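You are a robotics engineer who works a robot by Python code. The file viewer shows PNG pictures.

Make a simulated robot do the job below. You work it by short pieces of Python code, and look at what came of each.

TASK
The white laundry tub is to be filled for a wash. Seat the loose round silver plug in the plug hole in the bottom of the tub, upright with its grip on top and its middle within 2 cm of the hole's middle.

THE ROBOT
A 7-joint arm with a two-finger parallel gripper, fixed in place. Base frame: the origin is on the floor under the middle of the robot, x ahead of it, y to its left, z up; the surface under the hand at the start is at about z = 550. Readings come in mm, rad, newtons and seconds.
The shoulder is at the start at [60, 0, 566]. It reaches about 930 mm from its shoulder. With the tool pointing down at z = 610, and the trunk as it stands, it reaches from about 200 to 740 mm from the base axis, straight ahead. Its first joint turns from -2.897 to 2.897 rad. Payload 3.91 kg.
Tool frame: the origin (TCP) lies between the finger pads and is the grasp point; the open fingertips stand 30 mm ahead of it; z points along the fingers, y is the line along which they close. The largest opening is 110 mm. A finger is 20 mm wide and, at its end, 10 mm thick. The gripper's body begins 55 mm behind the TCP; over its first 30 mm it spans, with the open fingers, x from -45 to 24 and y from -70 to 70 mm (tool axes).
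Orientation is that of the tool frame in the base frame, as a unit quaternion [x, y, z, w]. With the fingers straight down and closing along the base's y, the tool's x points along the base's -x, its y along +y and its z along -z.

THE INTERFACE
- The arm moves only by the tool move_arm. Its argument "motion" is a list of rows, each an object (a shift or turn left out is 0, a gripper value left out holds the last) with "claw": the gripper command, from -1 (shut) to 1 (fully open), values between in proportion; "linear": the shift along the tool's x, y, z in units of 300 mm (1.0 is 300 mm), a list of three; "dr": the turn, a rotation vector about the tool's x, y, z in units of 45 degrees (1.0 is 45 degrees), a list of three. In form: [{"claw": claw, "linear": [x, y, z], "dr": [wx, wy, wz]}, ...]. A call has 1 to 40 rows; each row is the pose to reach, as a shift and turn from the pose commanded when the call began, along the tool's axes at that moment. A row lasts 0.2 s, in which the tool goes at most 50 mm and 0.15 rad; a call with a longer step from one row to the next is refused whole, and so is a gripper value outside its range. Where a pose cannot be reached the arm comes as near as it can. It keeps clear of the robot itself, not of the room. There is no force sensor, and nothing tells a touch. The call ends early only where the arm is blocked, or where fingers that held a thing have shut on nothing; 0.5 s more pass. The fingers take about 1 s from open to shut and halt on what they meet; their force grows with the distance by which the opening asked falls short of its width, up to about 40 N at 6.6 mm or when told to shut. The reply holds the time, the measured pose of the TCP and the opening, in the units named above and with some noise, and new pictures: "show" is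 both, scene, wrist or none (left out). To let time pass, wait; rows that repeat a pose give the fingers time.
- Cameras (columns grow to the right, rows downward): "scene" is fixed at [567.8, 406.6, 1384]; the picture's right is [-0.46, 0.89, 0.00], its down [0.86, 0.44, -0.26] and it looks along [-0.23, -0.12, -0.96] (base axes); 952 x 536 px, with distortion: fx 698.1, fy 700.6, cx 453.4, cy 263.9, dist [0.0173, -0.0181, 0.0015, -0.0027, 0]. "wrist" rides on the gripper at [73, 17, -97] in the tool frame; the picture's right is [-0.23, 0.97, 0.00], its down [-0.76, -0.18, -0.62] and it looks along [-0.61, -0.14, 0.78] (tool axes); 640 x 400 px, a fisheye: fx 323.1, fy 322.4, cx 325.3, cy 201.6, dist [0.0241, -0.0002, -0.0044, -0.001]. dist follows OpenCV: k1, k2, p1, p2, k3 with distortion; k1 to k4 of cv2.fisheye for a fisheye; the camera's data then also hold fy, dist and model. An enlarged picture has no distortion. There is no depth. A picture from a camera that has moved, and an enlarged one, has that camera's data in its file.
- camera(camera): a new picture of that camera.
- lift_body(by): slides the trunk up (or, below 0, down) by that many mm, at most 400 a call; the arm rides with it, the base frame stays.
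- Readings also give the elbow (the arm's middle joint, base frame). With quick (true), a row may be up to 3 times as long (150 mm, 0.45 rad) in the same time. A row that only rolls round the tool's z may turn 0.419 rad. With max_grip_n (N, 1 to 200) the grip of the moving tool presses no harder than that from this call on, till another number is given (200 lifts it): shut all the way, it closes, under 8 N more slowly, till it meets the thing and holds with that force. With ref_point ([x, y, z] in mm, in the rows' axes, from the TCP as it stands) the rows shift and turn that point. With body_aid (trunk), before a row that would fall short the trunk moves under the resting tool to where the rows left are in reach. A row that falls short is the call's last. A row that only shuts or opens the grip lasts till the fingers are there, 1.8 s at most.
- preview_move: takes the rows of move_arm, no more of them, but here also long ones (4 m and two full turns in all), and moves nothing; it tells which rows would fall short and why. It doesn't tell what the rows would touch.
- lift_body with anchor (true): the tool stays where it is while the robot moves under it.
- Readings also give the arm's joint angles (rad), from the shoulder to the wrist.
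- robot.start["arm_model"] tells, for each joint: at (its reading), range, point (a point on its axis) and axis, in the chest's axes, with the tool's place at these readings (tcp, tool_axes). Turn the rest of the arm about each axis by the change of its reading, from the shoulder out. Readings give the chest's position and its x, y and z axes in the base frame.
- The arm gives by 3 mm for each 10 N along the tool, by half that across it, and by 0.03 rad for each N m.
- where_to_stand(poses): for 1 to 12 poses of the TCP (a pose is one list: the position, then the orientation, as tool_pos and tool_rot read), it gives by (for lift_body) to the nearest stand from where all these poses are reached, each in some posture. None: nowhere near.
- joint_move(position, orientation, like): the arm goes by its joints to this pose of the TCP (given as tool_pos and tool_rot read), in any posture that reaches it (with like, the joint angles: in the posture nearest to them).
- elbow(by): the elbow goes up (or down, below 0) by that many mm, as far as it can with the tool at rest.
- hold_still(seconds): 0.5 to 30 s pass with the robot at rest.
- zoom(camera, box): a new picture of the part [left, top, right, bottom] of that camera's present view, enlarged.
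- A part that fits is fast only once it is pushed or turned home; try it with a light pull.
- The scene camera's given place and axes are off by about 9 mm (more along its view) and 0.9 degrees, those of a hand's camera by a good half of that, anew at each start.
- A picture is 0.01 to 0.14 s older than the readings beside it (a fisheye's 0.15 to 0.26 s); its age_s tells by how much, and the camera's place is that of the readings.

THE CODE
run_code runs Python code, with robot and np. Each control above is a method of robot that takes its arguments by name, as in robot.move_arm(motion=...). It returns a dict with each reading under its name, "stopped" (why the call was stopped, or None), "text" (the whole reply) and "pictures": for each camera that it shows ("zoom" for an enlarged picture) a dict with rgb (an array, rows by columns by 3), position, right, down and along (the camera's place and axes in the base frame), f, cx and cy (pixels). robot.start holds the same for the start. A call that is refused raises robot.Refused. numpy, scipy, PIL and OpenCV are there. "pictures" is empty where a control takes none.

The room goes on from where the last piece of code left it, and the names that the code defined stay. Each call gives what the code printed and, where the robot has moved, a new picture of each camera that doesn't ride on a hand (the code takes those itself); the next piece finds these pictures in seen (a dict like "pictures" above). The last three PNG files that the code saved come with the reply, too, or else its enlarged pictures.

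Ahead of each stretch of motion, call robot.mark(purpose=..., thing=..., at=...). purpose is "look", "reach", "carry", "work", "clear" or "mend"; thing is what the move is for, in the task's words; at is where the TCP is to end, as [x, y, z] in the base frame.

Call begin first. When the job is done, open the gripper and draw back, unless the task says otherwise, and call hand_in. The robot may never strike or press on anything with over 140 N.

Request:
begin()

```text
The code runs in /workdir/runs/start0.
t: 0.0
tool_pos: [279.6, 392.8, 811.5]
tool_rot: [0.0, 1.0, 0.0, 0.0]
finger_gap: 109.8
joint angles: [-1.061, 0.202, -0.002, 1.21, 0.002, 1.728, 1.061]
elbow: [116.0, 98.0, 928.1]
trunk travel left (down, up): [-121.0, 69.0]
chest position: [-0.8, 0.7, 566.3]
chest axes: [[1.0, 0.0, -0.0007], [0.0, 1.0, -0.003], [0.0007, 0.003, 1.0]]
at 0 s; pictures: scene
```

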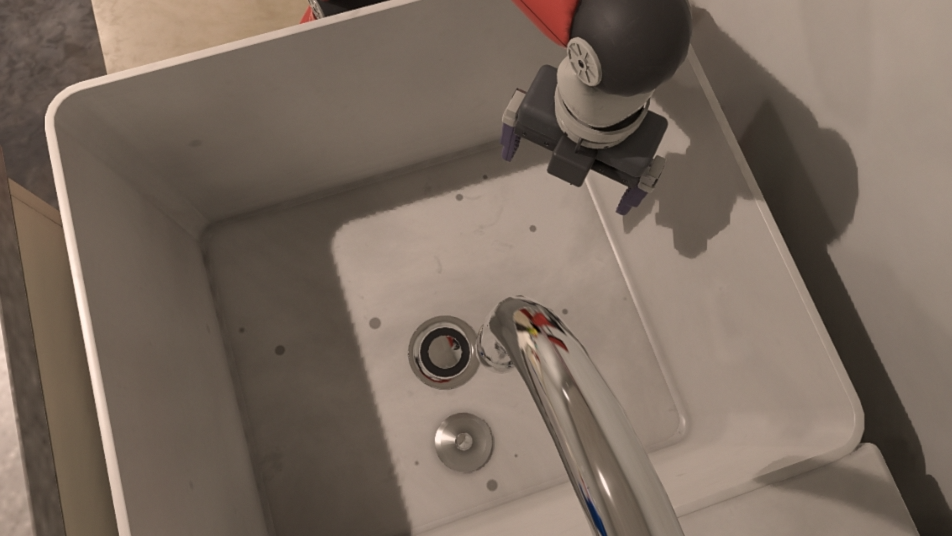

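```python
from PIL import Image
print(robot.start.keys())
print(robot.start['text'])
print(robot.start['arm_model'])
z=robot.zoom(camera='scene',box=[380,290,560,490])
Image.fromarray(z['pictures']['zoom']['rgb']).save('z1.png')
print({k:v for k,v in z['pictures']['zoom'].items() if k!='rgb'}, z['pictures']['zoom']['rgb'].shape)
w=robot.camera(camera='wrist')
Image.fromarray(w['pictures']['wrist']['rgb']).save('w0.png')
print({k:v for k,v in w['pictures']['wrist'].items() if k!='rgb'})
s=robot.camera(camera='scene')
print({k:v for k,v in s['pictures']['scene'].items() if k!='rgb'})
```

```text
dict_keys(['stopped', 'text', 't', 'tool_pos', 'tool_rot', 'finger_gap', 'joint angles', 'elbow', 'trunk travel left (down, up)', 'chest position', 'chest axes', 'pictures', 'arm_model'])
t: 0.0
tool_pos: [279.6, 392.8, 811.5]
tool_rot: [0.0, 1.0, 0.0, 0.0]
finger_gap: 109.8
joint angles: [-1.061, 0.202, -0.002, 1.21, 0.002, 1.728, 1.061]
elbow: [116.0, 98.0, 928.1]
trunk travel left (down, up): [-121.0, 69.0]
chest position: [-0.8, 0.7, 566.3]
chest axes: [[1.0, 0.0, -0.0007], [0.0, 1.0, -0.003], [0.0007, 0.003, 1.0]]
{'at': [-1.06168, 0.20193, -0.00087, 1.20951, 0.00122, 1.7284, 1.06081], 'range': [[-2.86234, 2.86234], [-1.46608, 2.05949], [-2.56563, 2.56563], [0.03491, 2.56563], [-2.86234, 2.86234], [-2.00713, 2.00713], [-3.00197, 3.00197]], 'point': [[59.7, -1.2, -167.2], [59.6, -1.7, 0.3], [70.5, 17.6, 110.4], [114.1, 95.3, 359.8], [164.4, 185.1, 415.2], [277.7, 387.5, 453.2], [277.7, 387.9, 383.2]], 'axis': [[0.0007, 0.003, -1.0], [-0.8732, 0.4873, 0.0009], [0.097, 0.1721, 0.9803], [-0.8728, 0.4881, 0.0007], [0.4818, 0.8612, 0.1617], [-0.8729, 0.488, 0.0018], [0.0007, 0.0051, -1.0]], 'slides': [False, False, False, False, False, False, False], 'tcp': [277.8, 388.6, 248.2], 'tool_axes':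 [[-1.0, -0.0003, -0.0007], [-0.0003, 1.0, 0.0051], [0.0007, 0.0051, -1.0]]}
{'position': array([ 567.8,  406.6, 1384. ]), 'right': array([-0.4551,  0.8905,  0.    ]), 'down': array([ 0.8591,  0.4391, -0.2629]), 'along': array([-0.2341, -0.1196, -0.9648]), 'f': 1885.2, 'cx': 430.9, 'cy': -70.2, 'age_s': 0.045} (537, 952, 3)
{'position': array([205.9, 411.7, 907.6]), 'right': array([2.260e-01, 9.741e-01, 3.000e-04]), 'down': array([ 0.7615, -0.1768,  0.6236]), 'along': array([ 0.6076, -0.1407, -0.7818]), 'f': 323.1, 'cx': 325.3, 'cy': 201.6, 'fy': 322.4, 'dist': array([ 0.0241, -0.0002, -0.0044, -0.001 ]), 'model': 'fisheye', 'age_s': 0.193}
{'position': array([ 567.8,  406.6, 1384. ]), 'right': array([-0.4551,  0.8905,  0.    ]), 'down': array([ 0.8591,  0.4391, -0.2629]), 'along': array([-0.2341, -0.1196, -0.9648]), 'f': 698.1, 'cx': 453.4, 'cy': 263.9, 'fy': 700.6, 'dist': array([ 0.0173, -0.0181,  0.0015, -0.0027,  0.    ]), 'model': 'radial', 'age_s': 0.045}
at 0 s; pictures: z1.png, w0.png
```

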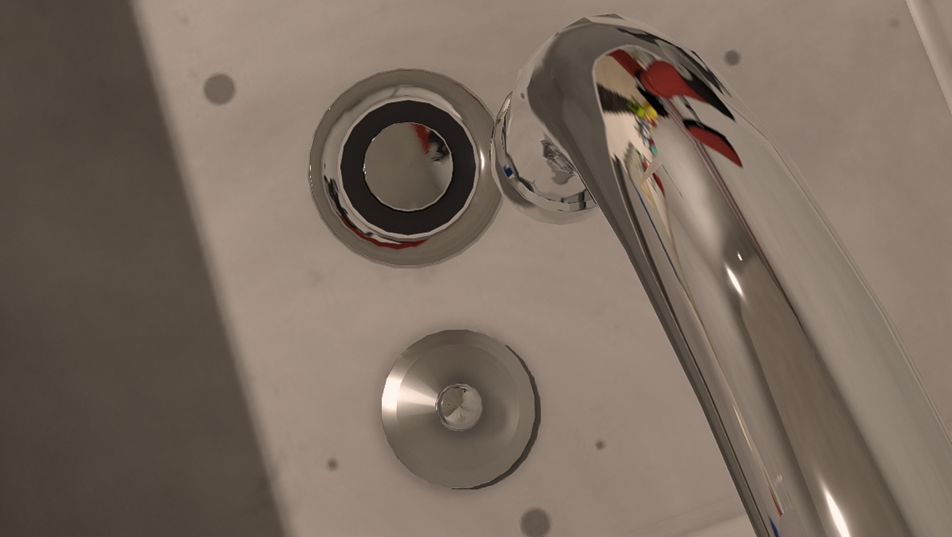

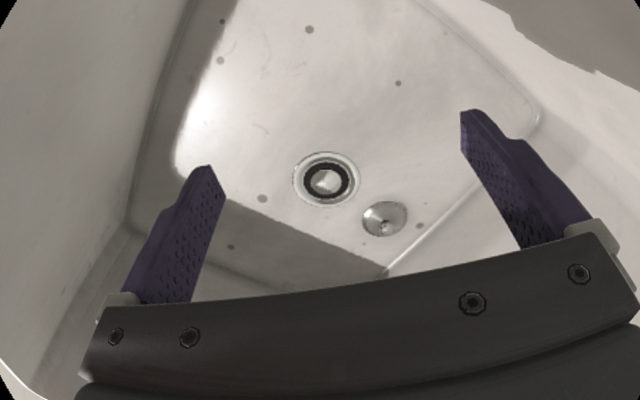

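```python
import cv2
def info(p): return {k:v for k,v in p.items() if k!='rgb'}
def Z(cam,box,name):
    r=robot.zoom(camera=cam,box=box); p=r['pictures']['zoom']; Image.fromarray(p['rgb']).save(name); print(name,p['rgb'].shape,info(p)); return p
def ray(p,u,v):
    fy=p.get('fy',p['f'])
    K=np.array([[p['f'],0,p['cx']],[0,fy,p['cy']],[0,0,1.]])
    pt=np.array([[[u,v]]],float)
    if p.get('model')=='fisheye': n=cv2.fisheye.undistortPoints(pt,K,np.array(p['dist'],float))[0,0]
    elif 'dist' in p: n=cv2.undistortPoints(pt,K,np.array(p['dist'],float))[0,0]
    else: n=[(u-p['cx'])/p['f'],(v-p['cy'])/fy]
    d=np.array(p['right'])*n[0]+np.array(p['down'])*n[1]+np.array(p['along'])
    return np.array(p['position'],float),d/np.linalg.norm(d)
def atz(p,u,v,z):
    o,d=ray(p,u,v); return o+d*(z-o[2])/d[2]
def tri(*rs):
    A=np.zeros((3,3));b=np.zeros(3)
    for o,d in rs:
        M=np.eye(3)-np.outer(d,d);A+=M;b+=M@o
    x=np.linalg.solve(A,b)
    return x,[round(float(np.linalg.norm(np.cross(x-o,d))),1) for o,d in rs]
def proj(p,X):
    X=np.atleast_2d(np.array(X,float))-np.array(p['position'])
    c=np.stack([X@np.array(p['right']),X@np.array(p['down']),X@np.array(p['along'])],1)
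    fy=p.get('fy',p['f'])
    K=np.array([[p['f'],0,p['cx']],[0,fy,p['cy']],[0,0,1.]])
    if p.get('model')=='fisheye': return cv2.fisheye.projectPoints(c[None],np.zeros(3),np.zeros(3),K,np.array(p['dist'],float))[0][0]
    return cv2.projectPoints(c,np.zeros(3),np.zeros(3),K,np.array(p.get('dist',np.zeros(5)),float))[0][:,0]
S0=s['pictures']['scene'];W0=w['pictures']['wrist'];Z1=z['pictures']['zoom']
ZW=Z('wrist',[270,140,430,250],'zw.png')
ZP=Z('scene',[404,402,524,482],'zp.png')
ZH=Z('scene',[384,310,504,395],'zh.png')
print(tri(ray(S0,444,352),ray(W0,326,180)))
print(tri(ray(S0,463,442),ray(W0,384,219)))
```

```text
zw.png (640, 640, 3) {'position': array([205.9, 411.7, 907.6]), 'right': array([2.260e-01, 9.741e-01, 3.000e-04]), 'down': array([ 0.7615, -0.1768,  0.6236]), 'along': array([ 0.6076, -0.1407, -0.7818]), 'f': 1245.7, 'cx': 217.4, 'cy': 346.8, 'age_s': 0.193}
zp.png (537, 952, 3) {'position': array([ 567.8,  406.6, 1384. ]), 'right': array([-0.4551,  0.8905,  0.    ]), 'down': array([ 0.8591,  0.4391, -0.2629]), 'along': array([-0.2341, -0.1196, -0.9648]), 'f': 4716.0, 'cx': 403.8, 'cy': -928.1, 'age_s': 0.045}
zh.png (537, 952, 3) {'position': array([ 567.8,  406.6, 1384. ]), 'right': array([-0.4551,  0.8905,  0.    ]), 'down': array([ 0.8591,  0.4391, -0.2629]), 'along': array([-0.2341, -0.1196, -0.9648]), 'f': 4430.1, 'cx': 535.1, 'cy': -291.4, 'age_s': 0.045}
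(array([464.97751939, 346.72598185, 524.17569687]), [6.0, 6.0])
(array([549.02828301, 417.96454383, 536.41299875]), [7.9, 7.9])
at 0 s; pictures: zw.png, zp.png, zh.png
```

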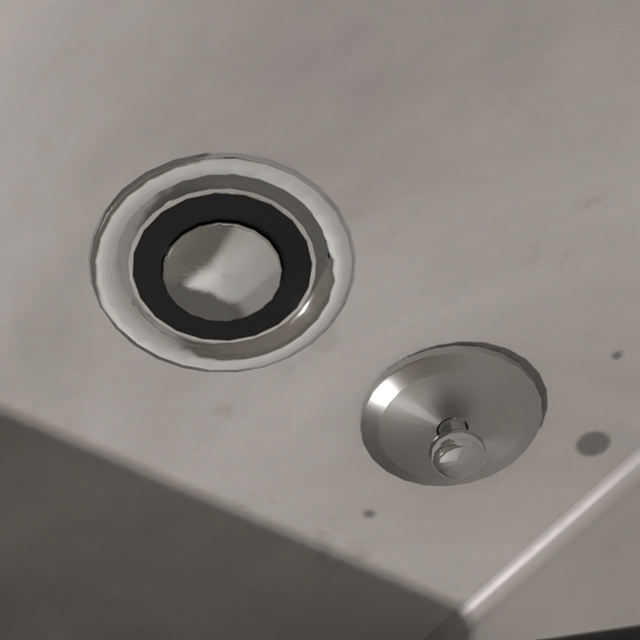

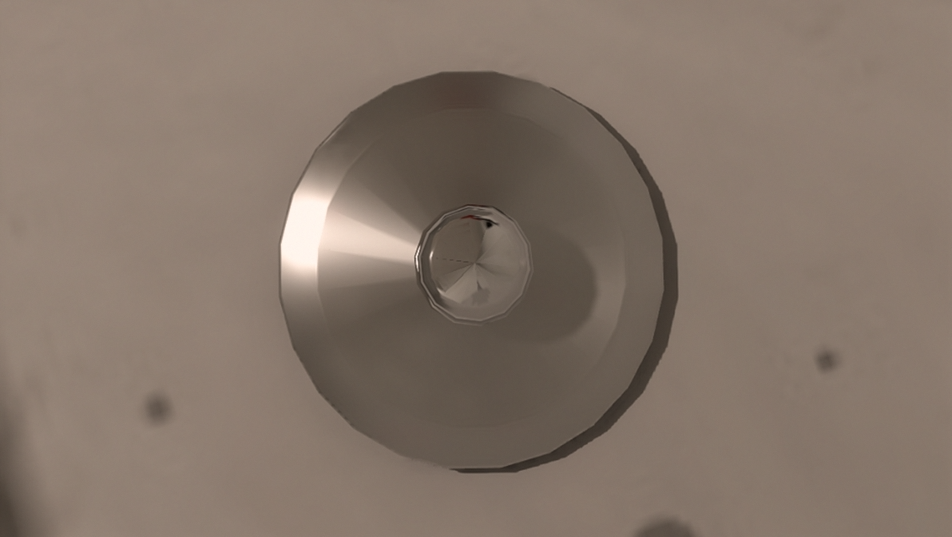

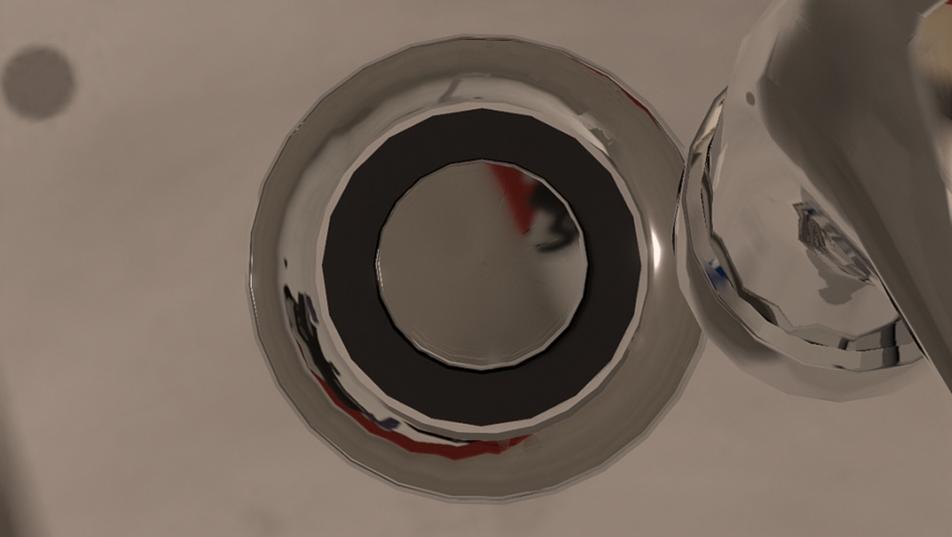

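```python
Image.fromarray(W0['rgb']).resize((1600,1000),Image.LANCZOS).save('w0big.png')
Image.fromarray(S0['rgb']).resize((1904,1072),Image.LANCZOS).save('s0big.png')
pairs=[((375,323),(262,198)),((280,350),(231,247)),((459,197),(220,61)),((485,177),(222,21)),((533,228),(309,29)),((565,311),(398,83)),((492,485),(419,226)),((516,455),(424,203)),((417,463),(364,243)),((205,235),(130,225)),((688,428),(540,115))]
for a,b in pairs:
    x,e=tri(ray(S0,*a),ray(W0,*b)); print(a,b,x.round(1),e,atz(S0,*a,550).round(0),atz(W0,*b,550).round(0))
for zz in (780,820,860,900):
    print(zz,[atz(S0,*a,zz).round(0)[:2].tolist() for a in [(55,100),(410,2),(695,60),(858,430),(125,530)]], [atz(W0,*a,zz).round(0)[:2].tolist() for a in [(3,364),(40,395)]])
```

```text
(375, 323) (262, 198) [472.3 250.1 528. ] [1.8, 1.8] [474. 252. 550.] [457. 261. 550.]
(280, 350) (231, 247) [554.2 164.3 537.3] [0.7, 0.7] [554. 167. 550.] [542. 174. 550.]
(459, 197) (220, 61) [266.6 260.3 500.7] [1.3, 1.3] [284. 270. 550.] [259. 278. 550.]
(485, 177) (222, 21) [218.4 275.9 484.9] [1.8, 1.8] [245. 287. 550.] [216. 295. 550.]
(533, 228) (309, 29) [258.6 373.7 491.6] [5.1, 5.1] [278. 371. 550.] [252. 383. 550.]
(565, 311) (398, 83) [346.  462.9 517.1] [10.2, 10.2] [356. 451. 550.] [333. 468. 550.]
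(492, 485) (419, 226) [575.6 470.7 539. ] [9.4, 9.4] [577. 461. 550.] [564. 478. 550.]
(516, 455) (424, 203) [532.8 481.2 535.1] [9.3, 9.3] [535. 471. 550.] [519. 487. 550.]
(417, 463) (364, 243) [594.8 380.2 536.1] [7.2, 7.2] [594. 373. 550.] [580. 388. 550.]
(205, 235) (130, 225) [468.7   0.  536.9] [4.6, 4.6] [473.  10. 550.] [458.   9. 550.]
(688, 428) (540, 115) [408.6 649.2 548.7] [14.2, 14.2] [416. 636. 550.] [404. 663. 550.]
780 [[450.0, -79.0], [201.0, 171.0], [131.0, 448.0], [394.0, 701.0], [739.0, 197.0]] [[687.0, -671.0], [955.0, -838.0]]
820 [[458.0, -47.0], [225.0, 186.0], [160.0, 445.0], [406.0, 681.0], [728.0, 211.0]] [[536.0, -332.0], [720.0, -446.0]]
860 [[465.0, -14.0], [249.0, 202.0], [189.0, 443.0], [417.0, 662.0], [716.0, 225.0]] [[385.0, 8.0], [485.0, -54.0]]
900 [[473.0, 18.0], [274.0, 218.0], [218.0, 440.0], [429.0, 642.0], [705.0, 239.0]] [[235.0, 347.0], [251.0, 337.0]]
at 0 s; pictures: w0big.png, s0big.png
```

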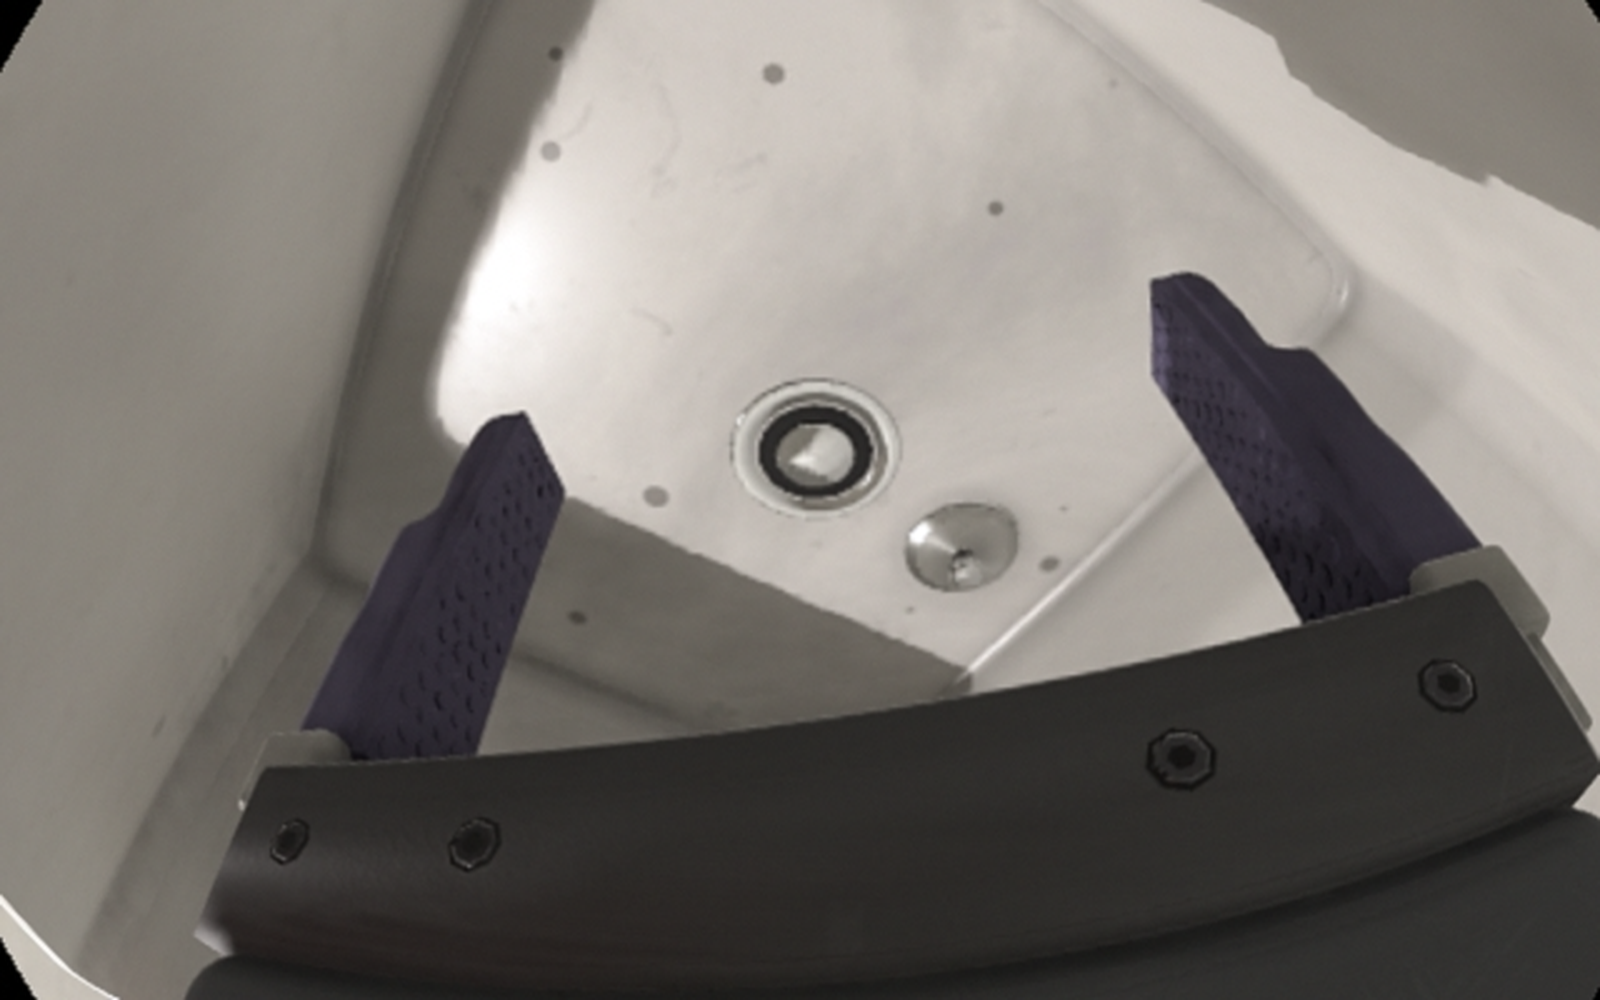

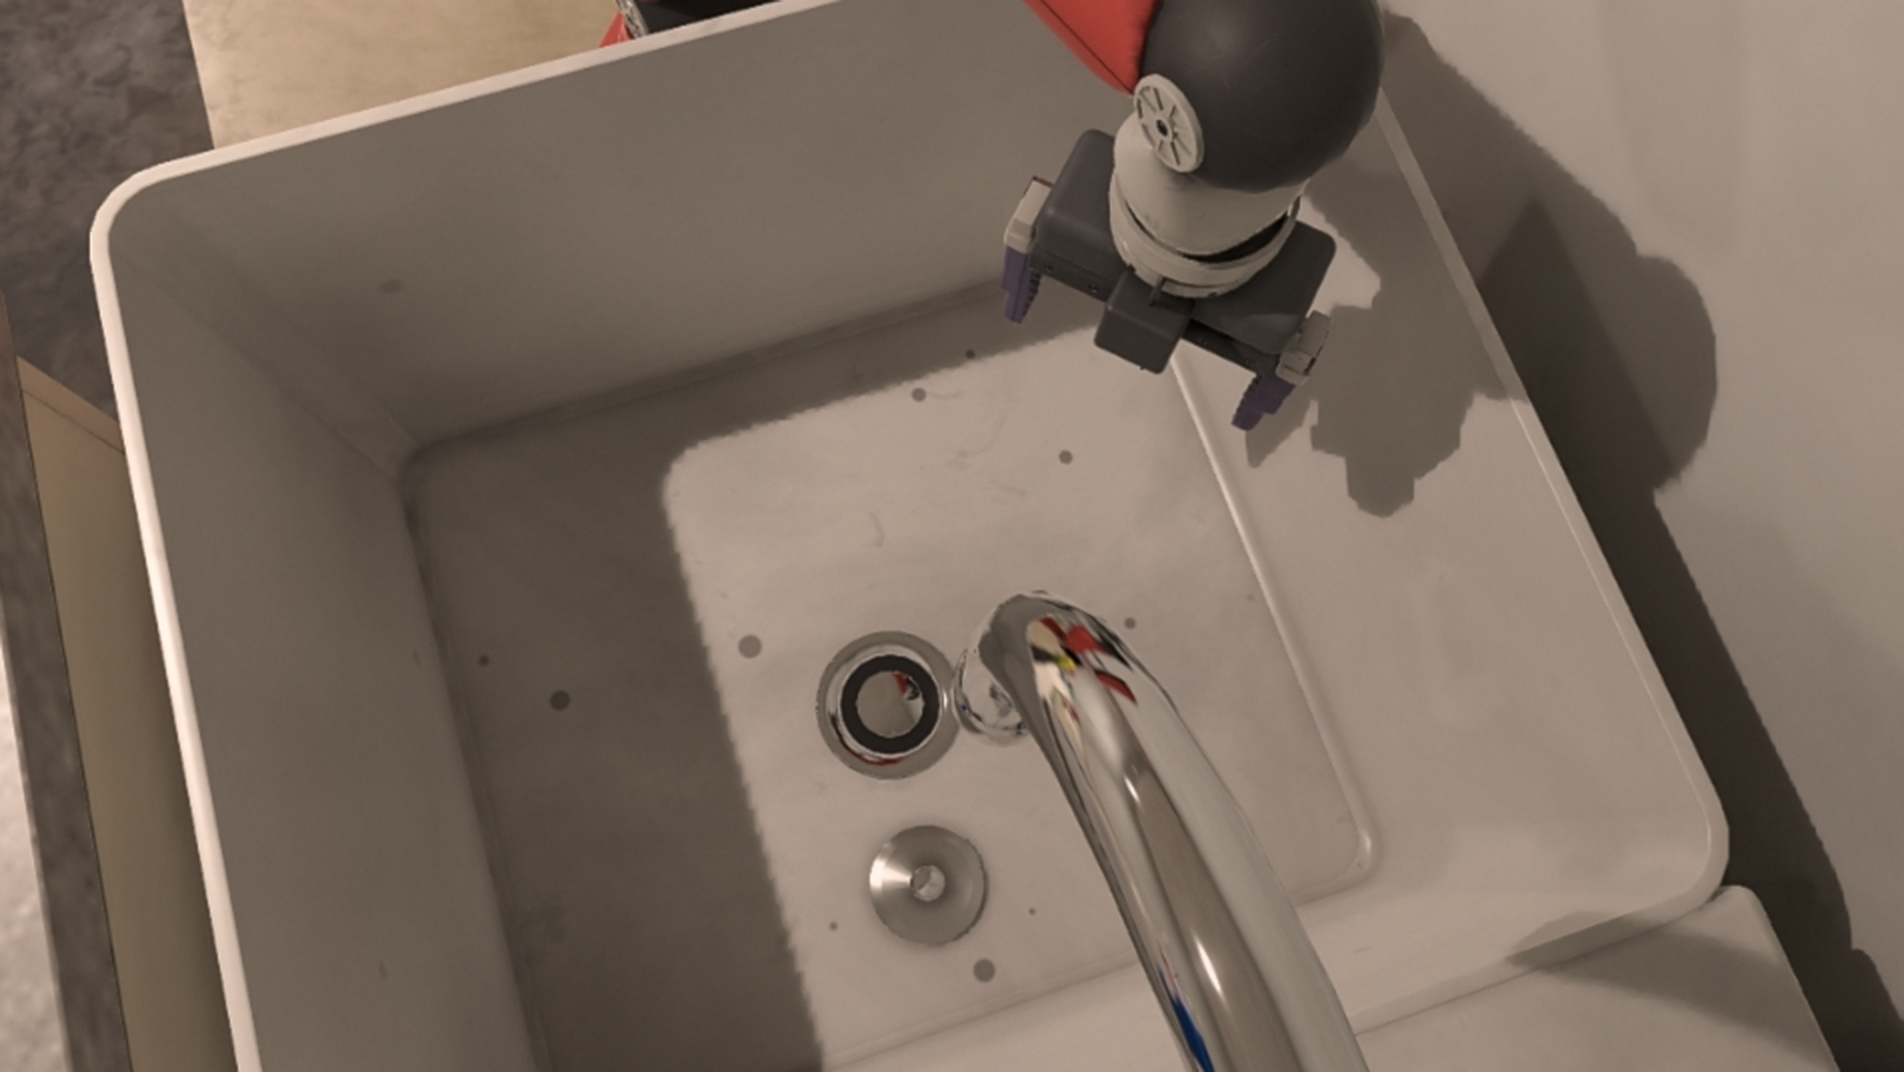

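```python
ZG=Z('scene',[470,0,730,230],'zg.png')
ZR=Z('wrist',[0,300,100,400],'zr.png')
ZA=Z('scene',[270,0,430,60],'za.png')
```

```text
zg.png (537, 952, 3) {'position': array([ 567.8,  406.6, 1384. ]), 'right': array([-0.4551,  0.8905,  0.    ]), 'down': array([ 0.8591,  0.4391, -0.2629]), 'along': array([-0.2341, -0.1196, -0.9648]), 'f': 1633.1, 'cx': 132.3, 'cy': 615.7, 'age_s': 0.045}
zr.png (640, 640, 3) {'position': array([205.9, 411.7, 907.6]), 'right': array([2.260e-01, 9.741e-01, 3.000e-04]), 'down': array([ 0.7615, -0.1768,  0.6236]), 'along': array([ 0.6076, -0.1407, -0.7818]), 'f': 361.7, 'cx': 775.4, 'cy': -135.7, 'age_s': 0.193}
za.png (537, 952, 3) {'position': array([ 567.8,  406.6, 1384. ]), 'right': array([-0.4551,  0.8905,  0.    ]), 'down': array([ 0.8591,  0.4391, -0.2629]), 'along': array([-0.2341, -0.1196, -0.9648]), 'f': 4167.2, 'cx': 1089.9, 'cy': 1657.8, 'age_s': 0.045}
at 0 s; pictures: zg.png, zr.png, za.png
```

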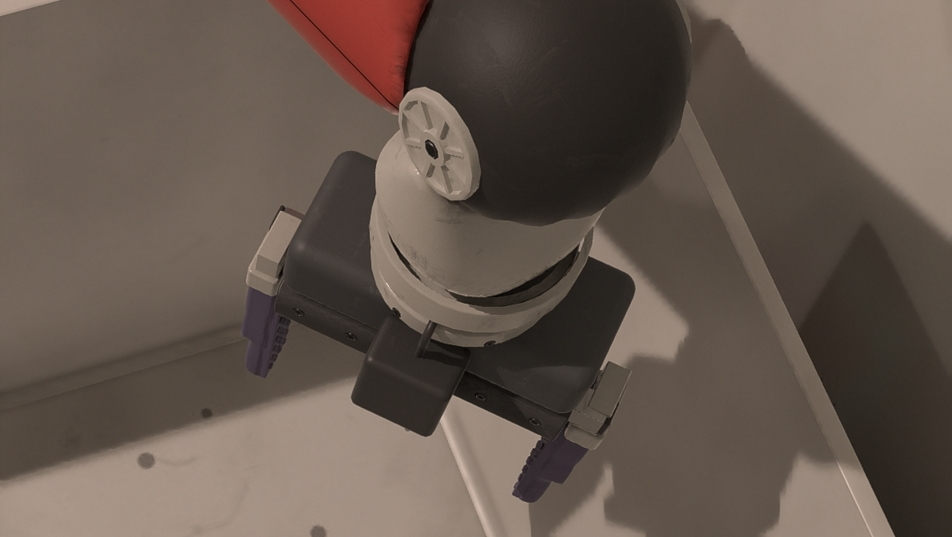

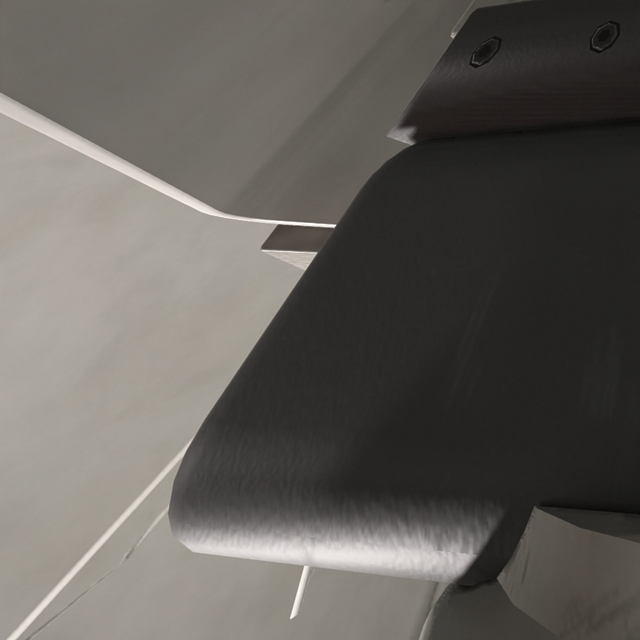

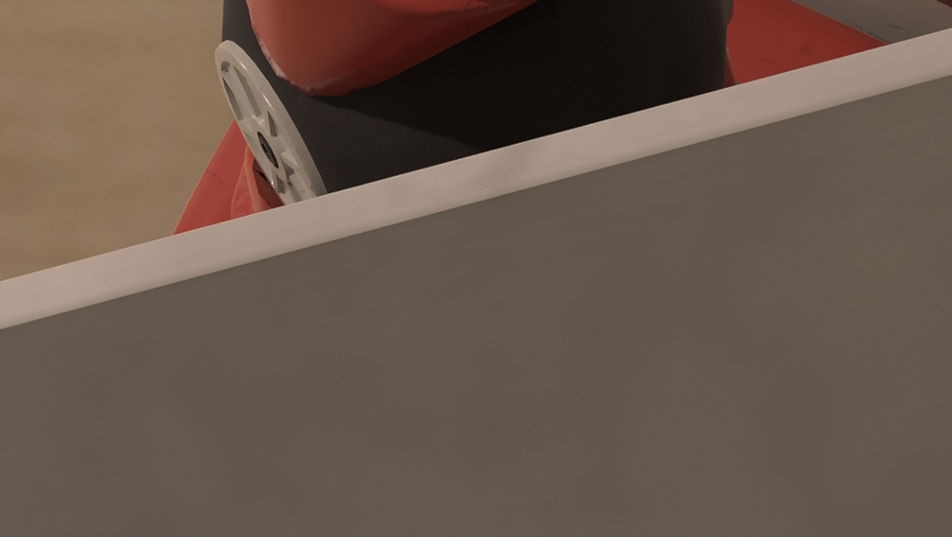

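```python
from scipy import ndimage as ndi
def spot(cam,P,u,v,h=20):
    H,Wd=P['rgb'].shape[:2]
    box=[max(0,int(u-h)),max(0,int(v-h)),min(Wd,int(u+h)),min(H,int(v+h))]
    p=robot.zoom(camera=cam,box=box)['pictures']['zoom']
    o,d=ray(P,u,v); c=proj(p,o+d*500)[0]
    g=ndi.gaussian_filter(p['rgb'].astype(float).mean(2),3)
    sc=p['f']/P['f']
    yy,xx=np.mgrid[:g.shape[0],:g.shape[1]]; rr=np.hypot(xx-c[0],yy-c[1])
    m=rr<3*sc; i=np.argmin(np.where(m,g,999)); iy,ix=np.unravel_index(i,g.shape)
    bg=np.median(g[(rr>7*sc)&(rr<10*sc)])
    lab,n=ndi.label((g<(bg+g[iy,ix])/2)&(rr<10*sc)); k=lab==lab[iy,ix]
    cu,cv_=xx[k].mean(),yy[k].mean()
    return np.array([(cu-p['cx'])/p['f'],(cv_-p['cy'])/p['f']]),(round((cu-c[0])/sc,1),round((cv_-c[1])/sc,1),round(np.sqrt(k.sum()/np.pi)/sc,1))
spotsS=[];spotsW0=[]
for a,b in pairs[:9]:
    n1,e1=spot('scene',S0,*a,h=40);n2,e2=spot('wrist',W0,*b,h=30); spotsS.append(n1);spotsW0.append(n2);print(a,e1,b,e2)
ZF1=Z('wrist',[150,140,260,250],'zf1.png')
ZF2=Z('wrist',[430,90,540,200],'zf2.png')
ZB=Z('wrist',[480,200,640,400],'zb.png')
```

```text
(375, 323) (np.float64(-0.1), np.float64(0.3), np.float64(5.8)) (262, 198) (np.float64(0.6), np.float64(0.9), np.float64(4.7))
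(280, 350) (np.float64(-0.2), np.float64(0.1), np.float64(4.9)) (231, 247) (np.float64(0.1), np.float64(0.3), np.float64(3.2))
(459, 197) (np.float64(0.2), np.float64(0.2), np.float64(3.5)) (220, 61) (np.float64(0.4), np.float64(-0.6), np.float64(4.8))
(485, 177) (np.float64(-0.1), np.float64(-0.1), np.float64(2.0)) (222, 21) (np.float64(0.2), np.float64(0.6), np.float64(3.4))
(533, 228) (np.float64(-0.3), np.float64(0.5), np.float64(3.4)) (309, 29) (np.float64(0.6), np.float64(0.8), np.float64(5.1))
(565, 311) (np.float64(-0.2), np.float64(0.5), np.float64(2.7)) (398, 83) (np.float64(0.5), np.float64(0.5), np.float64(3.3))
(492, 485) (np.float64(-0.0), np.float64(0.2), np.float64(5.5)) (419, 226) (np.float64(1.0), np.float64(-0.1), np.float64(3.7))
(516, 455) (np.float64(-0.2), np.float64(0.7), np.float64(1.4)) (424, 203) (np.float64(1.9), np.float64(0.7), np.float64(1.1))
(417, 463) (np.float64(-0.4), np.float64(0.0), np.float64(1.8)) (364, 243) (np.float64(0.2), np.float64(1.3), np.float64(1.2))
zf1.png (640, 640, 3) {'position': array([205.9, 411.7, 907.6]), 'right': array([2.260e-01, 9.741e-01, 3.000e-04]), 'down': array([ 0.7615, -0.1768,  0.6236]), 'along': array([ 0.6076, -0.1407, -0.7818]), 'f': 1595.2, 'cx': 966.2, 'cy': 356.9, 'age_s': 0.193}
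zf2.png (640, 640, 3) {'position': array([205.9, 411.7, 907.6]), 'right': array([2.260e-01, 9.741e-01, 3.000e-04]), 'down': array([ 0.7615, -0.1768,  0.6236]), 'along': array([ 0.6076, -0.1407, -0.7818]), 'f': 1347.6, 'cx': -451.7, 'cy': 607.3, 'age_s': 0.193}
zb.png (640, 640, 3) {'position': array([205.9, 411.7, 907.6]), 'right': array([2.260e-01, 9.741e-01, 3.000e-04]), 'down': array([ 0.7615, -0.1768,  0.6236]), 'along': array([ 0.6076, -0.1407, -0.7818]), 'f': 297.5, 'cx': 2.0, 'cy': 2.0, 'age_s': 0.193}
at 0 s; pictures: zf1.png, zf2.png, zb.png
```

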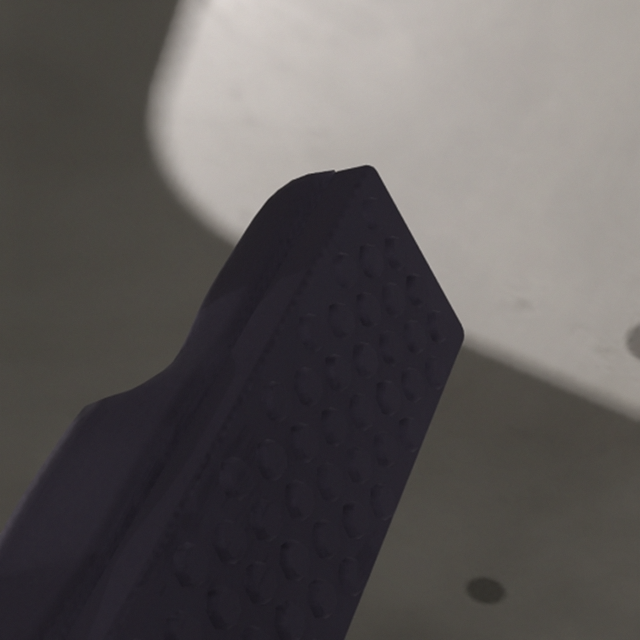

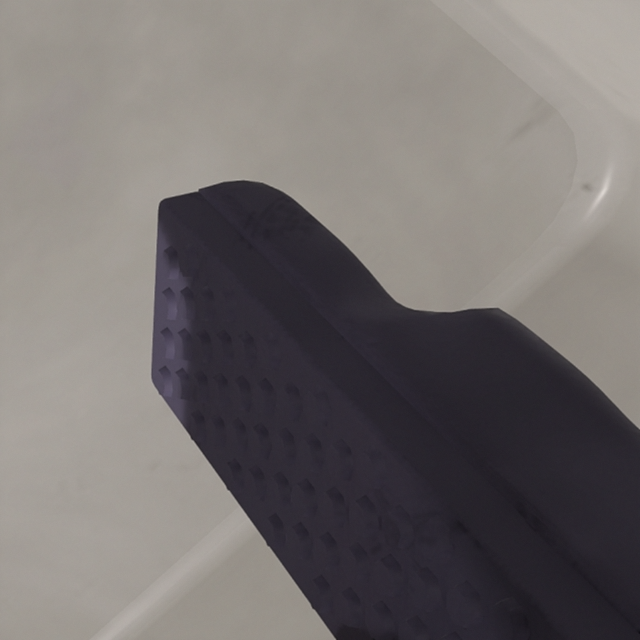

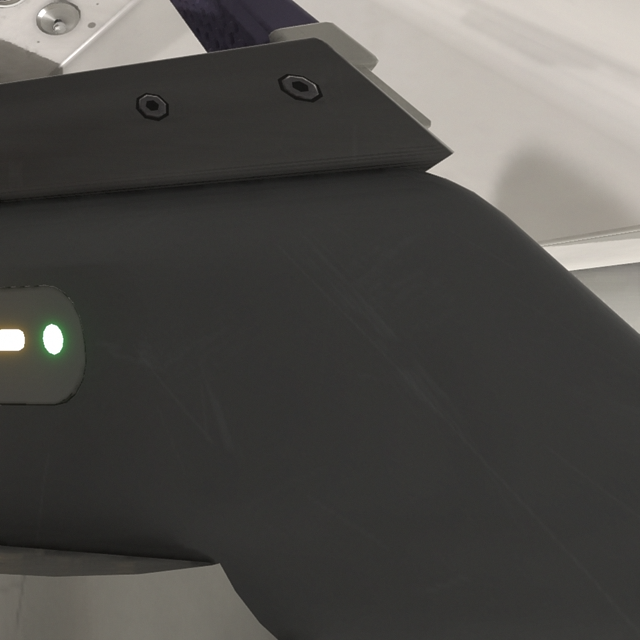

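```python
from scipy.spatial.transform import Rotation as Rot
from scipy.optimize import least_squares
np.set_printoptions(suppress=True,precision=3,linewidth=160)
def nz(p,u,v): return np.array([(u-p['cx'])/p['f'],(v-p['cy'])/p['f']])
def Rc(p):
    M=np.stack([p['right'],p['down'],p['along']],1); U,_,V=np.linalg.svd(M); return U@V
def corr(p,d):
    R=Rc(p); return np.array(p['position'])+R@d[:3], R@Rot.from_rotvec(d[3:]).as_matrix()
def pn(o,R,X):
    c=R.T@(np.array(X)-o); return c[:2]/c[2]
T0=np.array(robot.start['tool_pos']);R0=Rot.from_quat(robot.start['tool_rot']).as_matrix()
tipsW=[([10,-55,30],nz(ZF1,372,165)),([-10,-55,30],nz(ZF1,465,335)),([10,55,30],nz(ZF2,159,201)),([-10,55,30],nz(ZF2,152,381))]
for t,n in tipsW: print(t,pn(*corr(W0,np.zeros(6)),T0+R0@t),n)
tipsS=[([-10,-55,30],nz(ZG,267,378)),([-10,55,30],nz(ZG,512,495))]
for t,n in tipsS: print(t,pn(*corr(S0,np.zeros(6)),T0+R0@t),n)
am=robot.start['arm_model'];CP=np.array(robot.start['chest position']);CA=np.array(robot.start['chest axes']).T
print('model tcp',CP+CA@am['tcp'], CP+CA.T@am['tcp'])
J6=CP+CA@am['point'][5];A6=CA@am['axis'][5];J2=CP+CA@am['point'][1];A2=CA@am['axis'][1]
print(J6,J2)
print('wrist cap',tri(ray(ZG,431,148),(J6,A6)),'shoulder cap',tri(ray(ZA,267,150),(J2,A2)))
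def res(x):
    ds,dw,h,s6,s2=x[:6],x[6:12],x[12],x[13],x[14];P=x[15:].reshape(-1,2)
    cs=corr(S0,ds);cw=corr(W0,dw);r=[]
    for i in range(len(P)):
        X=[*P[i],h]; r+=list((pn(*cs,X)-spotsS[i])/0.0006)+list((pn(*cw,X)-spotsW0[i])/0.0015)
    for t,n in tipsW: r+=list((pn(*cw,T0+R0@t)-n)/0.008)
    for t,n in tipsS: r+=list((pn(*cs,T0+R0@t)-n)/0.003)
    r+=list((pn(*cs,J6+s6*A6)-nz(ZG,431,148))/0.006)+list((pn(*cs,J2+s2*A2)-nz(ZA,267,150))/0.003)
    r+=list(ds[:3]/[6,6,10])+list(ds[3:]/0.011)+list(dw[:3]/[3,3,5])+list(dw[3:]/0.006)+[(h-550)/15]
    return np.array(r)
x0=np.r_[np.zeros(12),550,-50,-70,np.array([atz(S0,*a,550)[:2] for a,b in pairs[:9]]).ravel()]
sol=least_squares(res,x0,x_scale='jac');x=sol.x
print(x[:15],sol.cost);print(np.sqrt(np.diag(np.linalg.inv(sol.jac.T@sol.jac)))[:15]);print(sol.fun)
DS,DW=x[:6],x[6:12]
def cray(p,u,v,d):
    o,dd=ray(p,u,v);n=Rc(p).T@dd;o,R=corr(p,d);return o,R@n
def hit(r,z): return r[0]+r[1]*(z-r[0][2])/r[1][2]
print('hole',tri(cray(ZH,482,266,DS),cray(ZW,222,266,DW)))
print('knob',tri(cray(ZP,474,264,DS),cray(ZW,459,458,DW)))
print('disc',tri(cray(ZP,472,269,DS),cray(ZW,452,415,DW)))
for zz in (840,850,860,870):
    print(zz,[hit(cray(ZA,*a,DS),zz).round(0)[:2].tolist() for a in [(0,281),(950,30),(0,328),(950,76)]],[hit(cray(ZR,*a,DW),zz).round(0)[:2].tolist() for a in [(0,94),(0,112),(190,205),(225,217),(330,226)]],hit(cray(ZB,600,238,DW),zz).round(0))
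```

```text
[10, -55, 30] [-0.39  -0.116] [-0.372 -0.12 ]
[-10, -55, 30] [-0.332 -0.011] [-0.314 -0.014]
[10, 55, 30] [ 0.375 -0.276] [ 0.453 -0.301]
[-10, 55, 30] [ 0.374 -0.147] [ 0.448 -0.168]
[-10, -55, 30] [ 0.1   -0.169] [ 0.082 -0.146]
[-10, 55, 30] [ 0.255 -0.097] [ 0.233 -0.074]
model tcp [277.174 390.045 813.14 ] [276.826 388.555 815.86 ]
[ 277.217  389.56  1018.143] [ 58.8    -0.999 566.563]
wrist cap (array([ 330.106,  366.938, 1015.728]), [6.5, 6.5]) shoulder cap (array([130.801, -32.578, 561.216]), [9.2, 9.2])
[  0.741  -5.346 -20.707   0.011   0.013  -0.005  -5.47    0.563   9.06    0.001  -0.005   0.002 548.666 -39.174 -60.498] 10.298094919747571
[3.624 3.205 5.605 0.004 0.005 0.005 0.824 0.766 1.092 0.004 0.004 0.004 3.821 3.473 4.286]
[-0.04   0.171 -0.103 -0.237 -0.086  0.197 -0.097 -0.424  0.174  0.009 -0.123  0.113  0.128 -0.011 -0.074  0.076  0.145  0.054 -0.124  0.042  0.019  0.062
 -0.053 -0.041 -0.016 -0.128  0.145  0.22  -0.046 -0.117  0.156  0.152 -0.004 -0.021  0.026  0.033  0.178 -0.622  0.432 -0.081 -0.199 -0.06  -0.344  0.729
  0.22   0.444 -0.205  0.066 -0.713 -1.188 -0.536 -0.984  0.123 -0.891 -2.071  1.006  1.184 -0.475 -1.823  0.188  1.812  0.127 -0.803  0.392 -0.089]
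hole (array([450.101, 349.025, 547.354]), [0.1, 0.1])
knob (array([535.053, 417.321, 572.614]), [0.1, 0.1])
disc (array([535.059, 417.911, 549.419]), [0.3, 0.3])
840 [[301.0, 90.0], [192.0, 199.0], [308.0, 94.0], [200.0, 203.0]] [[305.0, 32.0], [320.0, -3.0], [511.0, -193.0], [564.0, -233.0], [631.0, -186.0]] [559. 753. 840.]
850 [[306.0, 95.0], [199.0, 202.0], [313.0, 100.0], [206.0, 206.0]] [[290.0, 93.0], [302.0, 64.0], [462.0, -95.0], [506.0, -128.0], [562.0, -89.0]] [502. 696. 850.]
860 [[311.0, 101.0], [206.0, 206.0], [318.0, 105.0], [213.0, 210.0]] [[274.0, 154.0], [284.0, 131.0], [413.0, 3.0], [448.0, -24.0], [493.0, 8.0]] [445. 638. 860.]
870 [[315.0, 106.0], [212.0, 210.0], [322.0, 111.0], [219.0, 214.0]] [[259.0, 216.0], [266.0, 198.0], [363.0, 102.0], [390.0, 81.0], [424.0, 105.0]] [387. 581. 870.]
at 0 s; pictures: none, as the robot has not moved
```

```python
AP=np.array(am['point']);AX=np.array(am['axis']);AX/=np.linalg.norm(AX,axis=1)[:,None];Q0=np.array(am['at']);RNG=np.array(am['range'])
TA=np.array(am['tool_axes']).T
def fk(q,cp):
    R=np.eye(3);t=np.zeros(3);pts=[]
    for i in range(7):
        pts.append(R@AP[i]+t)
        Ri=Rot.from_rotvec(AX[i]*(q[i]-Q0[i])).as_matrix()
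        t=t+R@(AP[i]-Ri@AP[i]);R=R@Ri
    pts.append(R@np.array(am['tcp'])+t)
    return np.array(pts)@CA.T+cp, CA@R@TA
P,_=fk(Q0,CP)
for uv in [(270,0),(330,62),(380,104)]:
    print('forearm radius',2*tri(cray(ZG,*uv,DS),(P[4],(P[5]-P[4])/np.linalg.norm(P[5]-P[4])))[1][0])
U=np.array([1,1,0])/2**.5;V=np.array([-1,1,0])/2**.5
for nm,uv,zz in [('far floor',(660,447),549),('far floor',(430,527),549),('far rim',(700,505),857),('far rim',(830,452),857),('right rim',(700,75),857),('right rim',(850,400),857),('right floor',(640,310),549),('left rim',(100,380),857),('near out',(200,50),857),('near out',(380,3),857)]:
    X=hit(cray(S0,*uv,DS),zz);print(nm,X.round(0),round(X@U),round(X@V))
RIM=[np.array([288,857.]),np.array([297,857.])]
def segd(a,b,c):
    t=np.clip((c-a)@(b-a)/((b-a)@(b-a)),0,1);return np.linalg.norm(a+t*(b-a)-c)
def clear(P):
    p=np.stack([P@U,P[:,2]],1)
    return [round(min(segd(p[i],p[i+1],c) for c in RIM)) for i in (2,3,4)]
def Rtool(tilt,yaw): return (Rot.from_euler('z',yaw,degrees=True)*Rot.from_euler('y',-tilt,degrees=True)).as_matrix()@np.diag([-1.,1,-1])
def ik(T,R,cp,q0=None,q3=0):
    q0=Q0 if q0 is None else q0
    def f(q):
        P,Rr=fk(q,cp);return np.r_[P[7]-T,300*Rot.from_matrix(Rr@R.T).as_rotvec(),100*(q[2]-q3)]
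    s=least_squares(f,q0,bounds=(RNG[:,0],RNG[:,1]));return s.x
KN=np.array([535,417.5,568.]);HO=np.array([450,349,566.]);G=np.array([2,0,22.])
cp=CP+[0,0,69]
for tilt in (25,30,35,40):
    R=Rtool(tilt,42);q=ik(KN-R@G,R,cp);print('tilt',tilt,'plug',clear(fk(q,cp)[0]),q.round(2))
    for yaw in (-40,-20,0,42,80,100,120):
        R=Rtool(tilt,yaw);q=ik(HO-R@G,R,cp);print('    hole yaw',yaw,clear(fk(q,cp)[0]),q.round(2))
def rows(T,R,poses,claws):
    return [dict(claw=float(c),linear=(R.T@(t-T)/300).tolist(),dr=(Rot.from_matrix(R.T@r).as_rotvec()/(np.pi/4)).tolist()) for (t,r),c in zip(poses,claws)]
R=Rtool(32,42)
pv=robot.preview_move(motion=rows(T0,R0,[(KN-R@G-R[:,2]*70,R)],[0]));print(pv)
```

```text
forearm radius 38.8
forearm radius 38.6
forearm radius 36.6
far floor [433. 629. 549.] 751 138
far floor [636. 426. 549.] 751 -149
far rim [506. 592. 857.] 776 60
far rim [425. 667. 857.] 772 171
right rim [169. 459. 857.] 444 205
right rim [381. 668. 857.] 741 203
right floor [291. 543. 549.] 589 178
left rim [633. 144. 857.] 549 -346
near out [354.  54. 857.] 289 -212
near out [237. 172. 857.] 289 -46
tilt 25 plug [62, 67, 99] [-0.72  0.56  0.    1.6   0.01  0.55 -0.02]
    hole yaw -40 [78, 71, 88] [-0.91  0.51 -0.    1.68 -0.52  1.03  1.9 ]
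    hole yaw -20 [101, 74, 77] [-0.9   0.44 -0.    1.8  -0.57  0.84  1.62]
    hole yaw 0 [121, 73, 68] [-0.87  0.38 -0.    1.91 -0.57  0.64  1.29]
    hole yaw 42 [140, 76, 57] [-0.73  0.31  0.    2.01  0.    0.39 -0.01]
    hole yaw 80 [126, 72, 64] [-0.6   0.37  0.    1.92  0.55  0.61 -1.22]
    hole yaw 100 [108, 72, 72] [-0.56  0.43  0.    1.83  0.58  0.8  -1.57]
    hole yaw 120 [85, 70, 80] [-0.55  0.5   0.    1.7   0.53  1.   -1.85]
tilt 30 plug [72, 69, 90] [-0.72  0.53  0.    1.68  0.02  0.41 -0.03]
    hole yaw -40 [74, 67, 86] [-0.94  0.53 -0.    1.69 -0.61  1.06  1.98]
    hole yaw -20 [102, 70, 73] [-0.94  0.44 -0.    1.83 -0.7   0.84  1.76]
    hole yaw 0 [125, 69, 61] [-0.9   0.37 -0.    1.96 -0.75  0.61  1.48]
    hole yaw 42 [147, 74, 46] [-0.73  0.29  0.    2.07  0.01  0.25 -0.01]
    hole yaw 80 [130, 69, 56] [-0.57  0.35  0.    1.98  0.75  0.57 -1.41]
    hole yaw 100 [109, 68, 66] [-0.53  0.43  0.    1.86  0.71  0.8  -1.71]
    hole yaw 120 [83, 66, 77] [-0.52  0.51  0.    1.71  0.63  1.02 -1.94]
tilt 35 plug [80, 68, 82] [-0.72  0.5   0.    1.75  0.03  0.27 -0.04]
    hole yaw -40 [69, 63, 85] [-0.98  0.55 -0.    1.69 -0.7   1.1   2.06]
    hole yaw -20 [100, 66, 68] [-0.97  0.45 -0.    1.86 -0.83  0.86  1.88]
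    hole yaw 0 [126, 65, 54] [-0.93  0.36 -0.    2.   -0.95  0.6   1.68]
    hole yaw 42 [152, 72, 35] [-0.73  0.27  0.    2.14  0.02  0.12 -0.02]
    hole yaw 80 [133, 65, 47] [-0.54  0.35  0.    2.02  0.96  0.55 -1.64]
    hole yaw 100 [109, 63, 60] [-0.5   0.43  0.    1.89  0.85  0.81 -1.85]
    hole yaw 120 [79, 62, 74] [-0.48  0.53  0.    1.72  0.72  1.05 -2.03]
tilt 40 plug [85, 65, 74] [-0.72  0.49  0.    1.82  0.08  0.13 -0.09]
    hole yaw -40 [63, 59, 85] [-1.01  0.57 -0.    1.69 -0.78  1.14  2.14]
    hole yaw -20 [98, 61, 64] [-1.    0.46 -0.    1.88 -0.95  0.88  2.01]
    hole yaw 0 [127, 60, 47] [-0.96  0.36 -0.    2.04 -1.14  0.61  1.89]
    hole yaw 42 [155, 69, 24] [-0.73  0.26 -0.    2.2  -0.12 -0.02  0.12]
    hole yaw 80 [134, 60, 39] [-0.52  0.35  0.    2.07  1.18  0.56 -1.87]
    hole yaw 100 [107, 57, 54] [-0.46  0.44  0.    1.92  0.98  0.84 -1.99]
    hole yaw 120 [74, 57, 71] [-0.45  0.55  0.    1.73  0.81  1.09 -2.11]
{'stopped': None, 'text': 'every row is in reach', 'every row is in reach': '', 'pictures': {}}
at 0 s; pictures: scene
```

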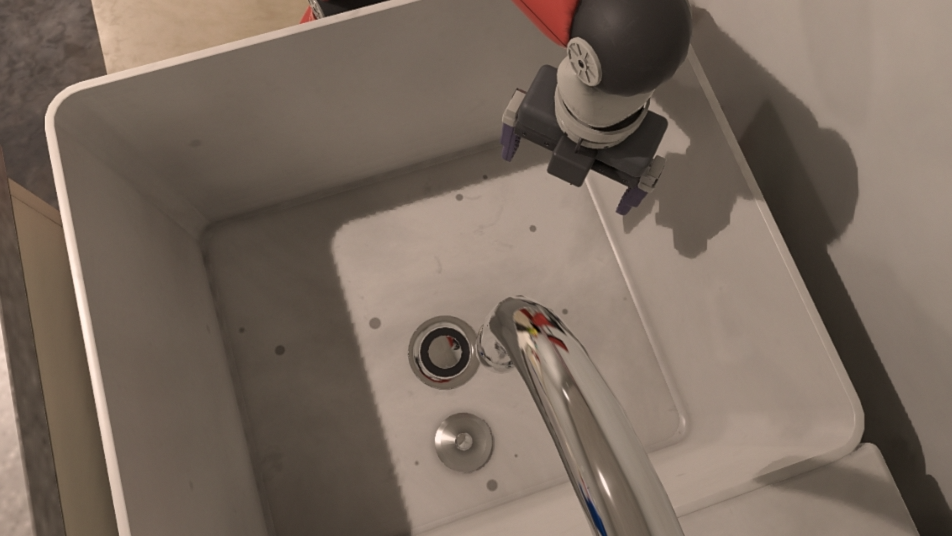

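```python
from scipy.spatial.transform import Slerp
def minnorm(q,T,R,cp):
    q=q.copy()
    for it in range(6):
        P,Rr=fk(q,cp);e=np.r_[T-P[7],300*Rot.from_matrix(R@Rr.T).as_rotvec()]
        J=np.zeros((6,7))
        for i in range(7):
            qq=q.copy();qq[i]+=1e-5;P2,R2=fk(qq,cp);J[:,i]=np.r_[P2[7]-P[7],300*Rot.from_matrix(R2@Rr.T).as_rotvec()]/1e-5
        q+=np.linalg.pinv(J)@e
    return q
def ease(n): s=np.arange(1,n+1)/n; return s*s*(3-2*s)
robot.mark(purpose='reach',thing='silver plug',at=T0.tolist())
r=robot.lift_body(by=69,anchor=True);print(r['text'])
def st(r): return np.array(r['tool_pos']),Rot.from_quat(r['tool_rot']).as_matrix(),np.array(r['joint angles']),np.array(r['chest position'])
T,R,q,cp=st(r)
RG=Rtool(29,36);TG=KN-RG@G;TP=TG-RG[:,2]*55
sl=Slerp([0,1],Rot.from_matrix([R,RG]))
path=[(T+(TP-T)*s,sl(s).as_matrix()) for s in ease(12)]
qq=q.copy()
for t,rr in path+[(TG,RG)]:
    qq=minnorm(qq,t,rr,cp);q2=ik(t,rr,cp,qq);P=fk(qq,cp)[0];print(t.round(0),clear(P),clear(fk(q2,cp)[0]),qq.round(2),P[5].round(0))
```

```text
t: 1.6
tool_pos: [278.5, 393.9, 809.6]
tool_rot: [0.0, 1.0, 0.0, -0.001]
finger_gap: 109.8
joint angles: [-1.063, 0.169, 0.0, 1.454, 0.002, 1.517, 1.061]
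elbow: [108.0, 89.4, 998.8]
trunk travel left (down, up): [-190.0, 0.0]
chest position: [-0.8, 2.3, 635.0]
chest axes: [[1.0, 0.0, -0.0007], [0.0, 1.0, -0.003], [0.0007, 0.003, 1.0]]
[283. 394. 806.] [182, 174, 167] [182, 174, 167] [-1.06  0.18 -0.    1.46 -0.    1.5   1.04] [ 281.  393. 1011.]
[295. 394. 797.] [180, 170, 162] [180, 170, 162] [-1.05  0.18 -0.01  1.48 -0.02  1.45  1.  ] [ 288.  391. 1002.]
[314. 394. 783.] [177, 164, 155] [177, 164, 155] [-1.03  0.19 -0.02  1.51 -0.05  1.37  0.93] [299. 388. 987.]
[338. 395. 765.] [173, 156, 146] [173, 156, 146] [-1.01  0.2  -0.02  1.55 -0.07  1.28  0.84] [313. 384. 968.]
[364. 395. 744.] [168, 146, 135] [167, 146, 136] [-0.98  0.22 -0.03  1.59 -0.09  1.16  0.75] [329. 378. 946.]
[392. 395. 723.] [160, 135, 125] [160, 135, 125] [-0.95  0.25 -0.04  1.63 -0.11  1.04  0.64] [346. 372. 921.]
[421. 396. 701.] [151, 124, 115] [150, 124, 115] [-0.91  0.28 -0.04  1.66 -0.12  0.91  0.54] [365. 364. 896.]
[447. 396. 681.] [140, 113, 107] [140, 113, 107] [-0.87  0.31 -0.04  1.69 -0.13  0.79  0.44] [383. 357. 872.]
[471. 396. 663.] [129, 103, 100] [129, 103, 100] [-0.83  0.35 -0.04  1.7  -0.12  0.68  0.35] [399. 350. 850.]
[489. 396. 649.] [119, 95, 96] [119, 95, 96] [-0.79  0.38 -0.02  1.71 -0.12  0.59  0.27] [413. 344. 832.]
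[502. 397. 640.] [112, 90, 93] [112, 90, 93] [-0.76  0.4  -0.01  1.71 -0.11  0.54  0.22] [422. 340. 820.]
[506. 397. 636.] [109, 89, 92] [109, 89, 92] [-0.75  0.41 -0.    1.71 -0.11  0.52  0.2 ] [426. 338. 816.]
[528. 412. 588.] [70, 69, 93] [70, 69, 92] [-0.74  0.53 -0.01  1.66 -0.11  0.45  0.2 ] [447. 354. 768.]
at 2 s; pictures: scene
```

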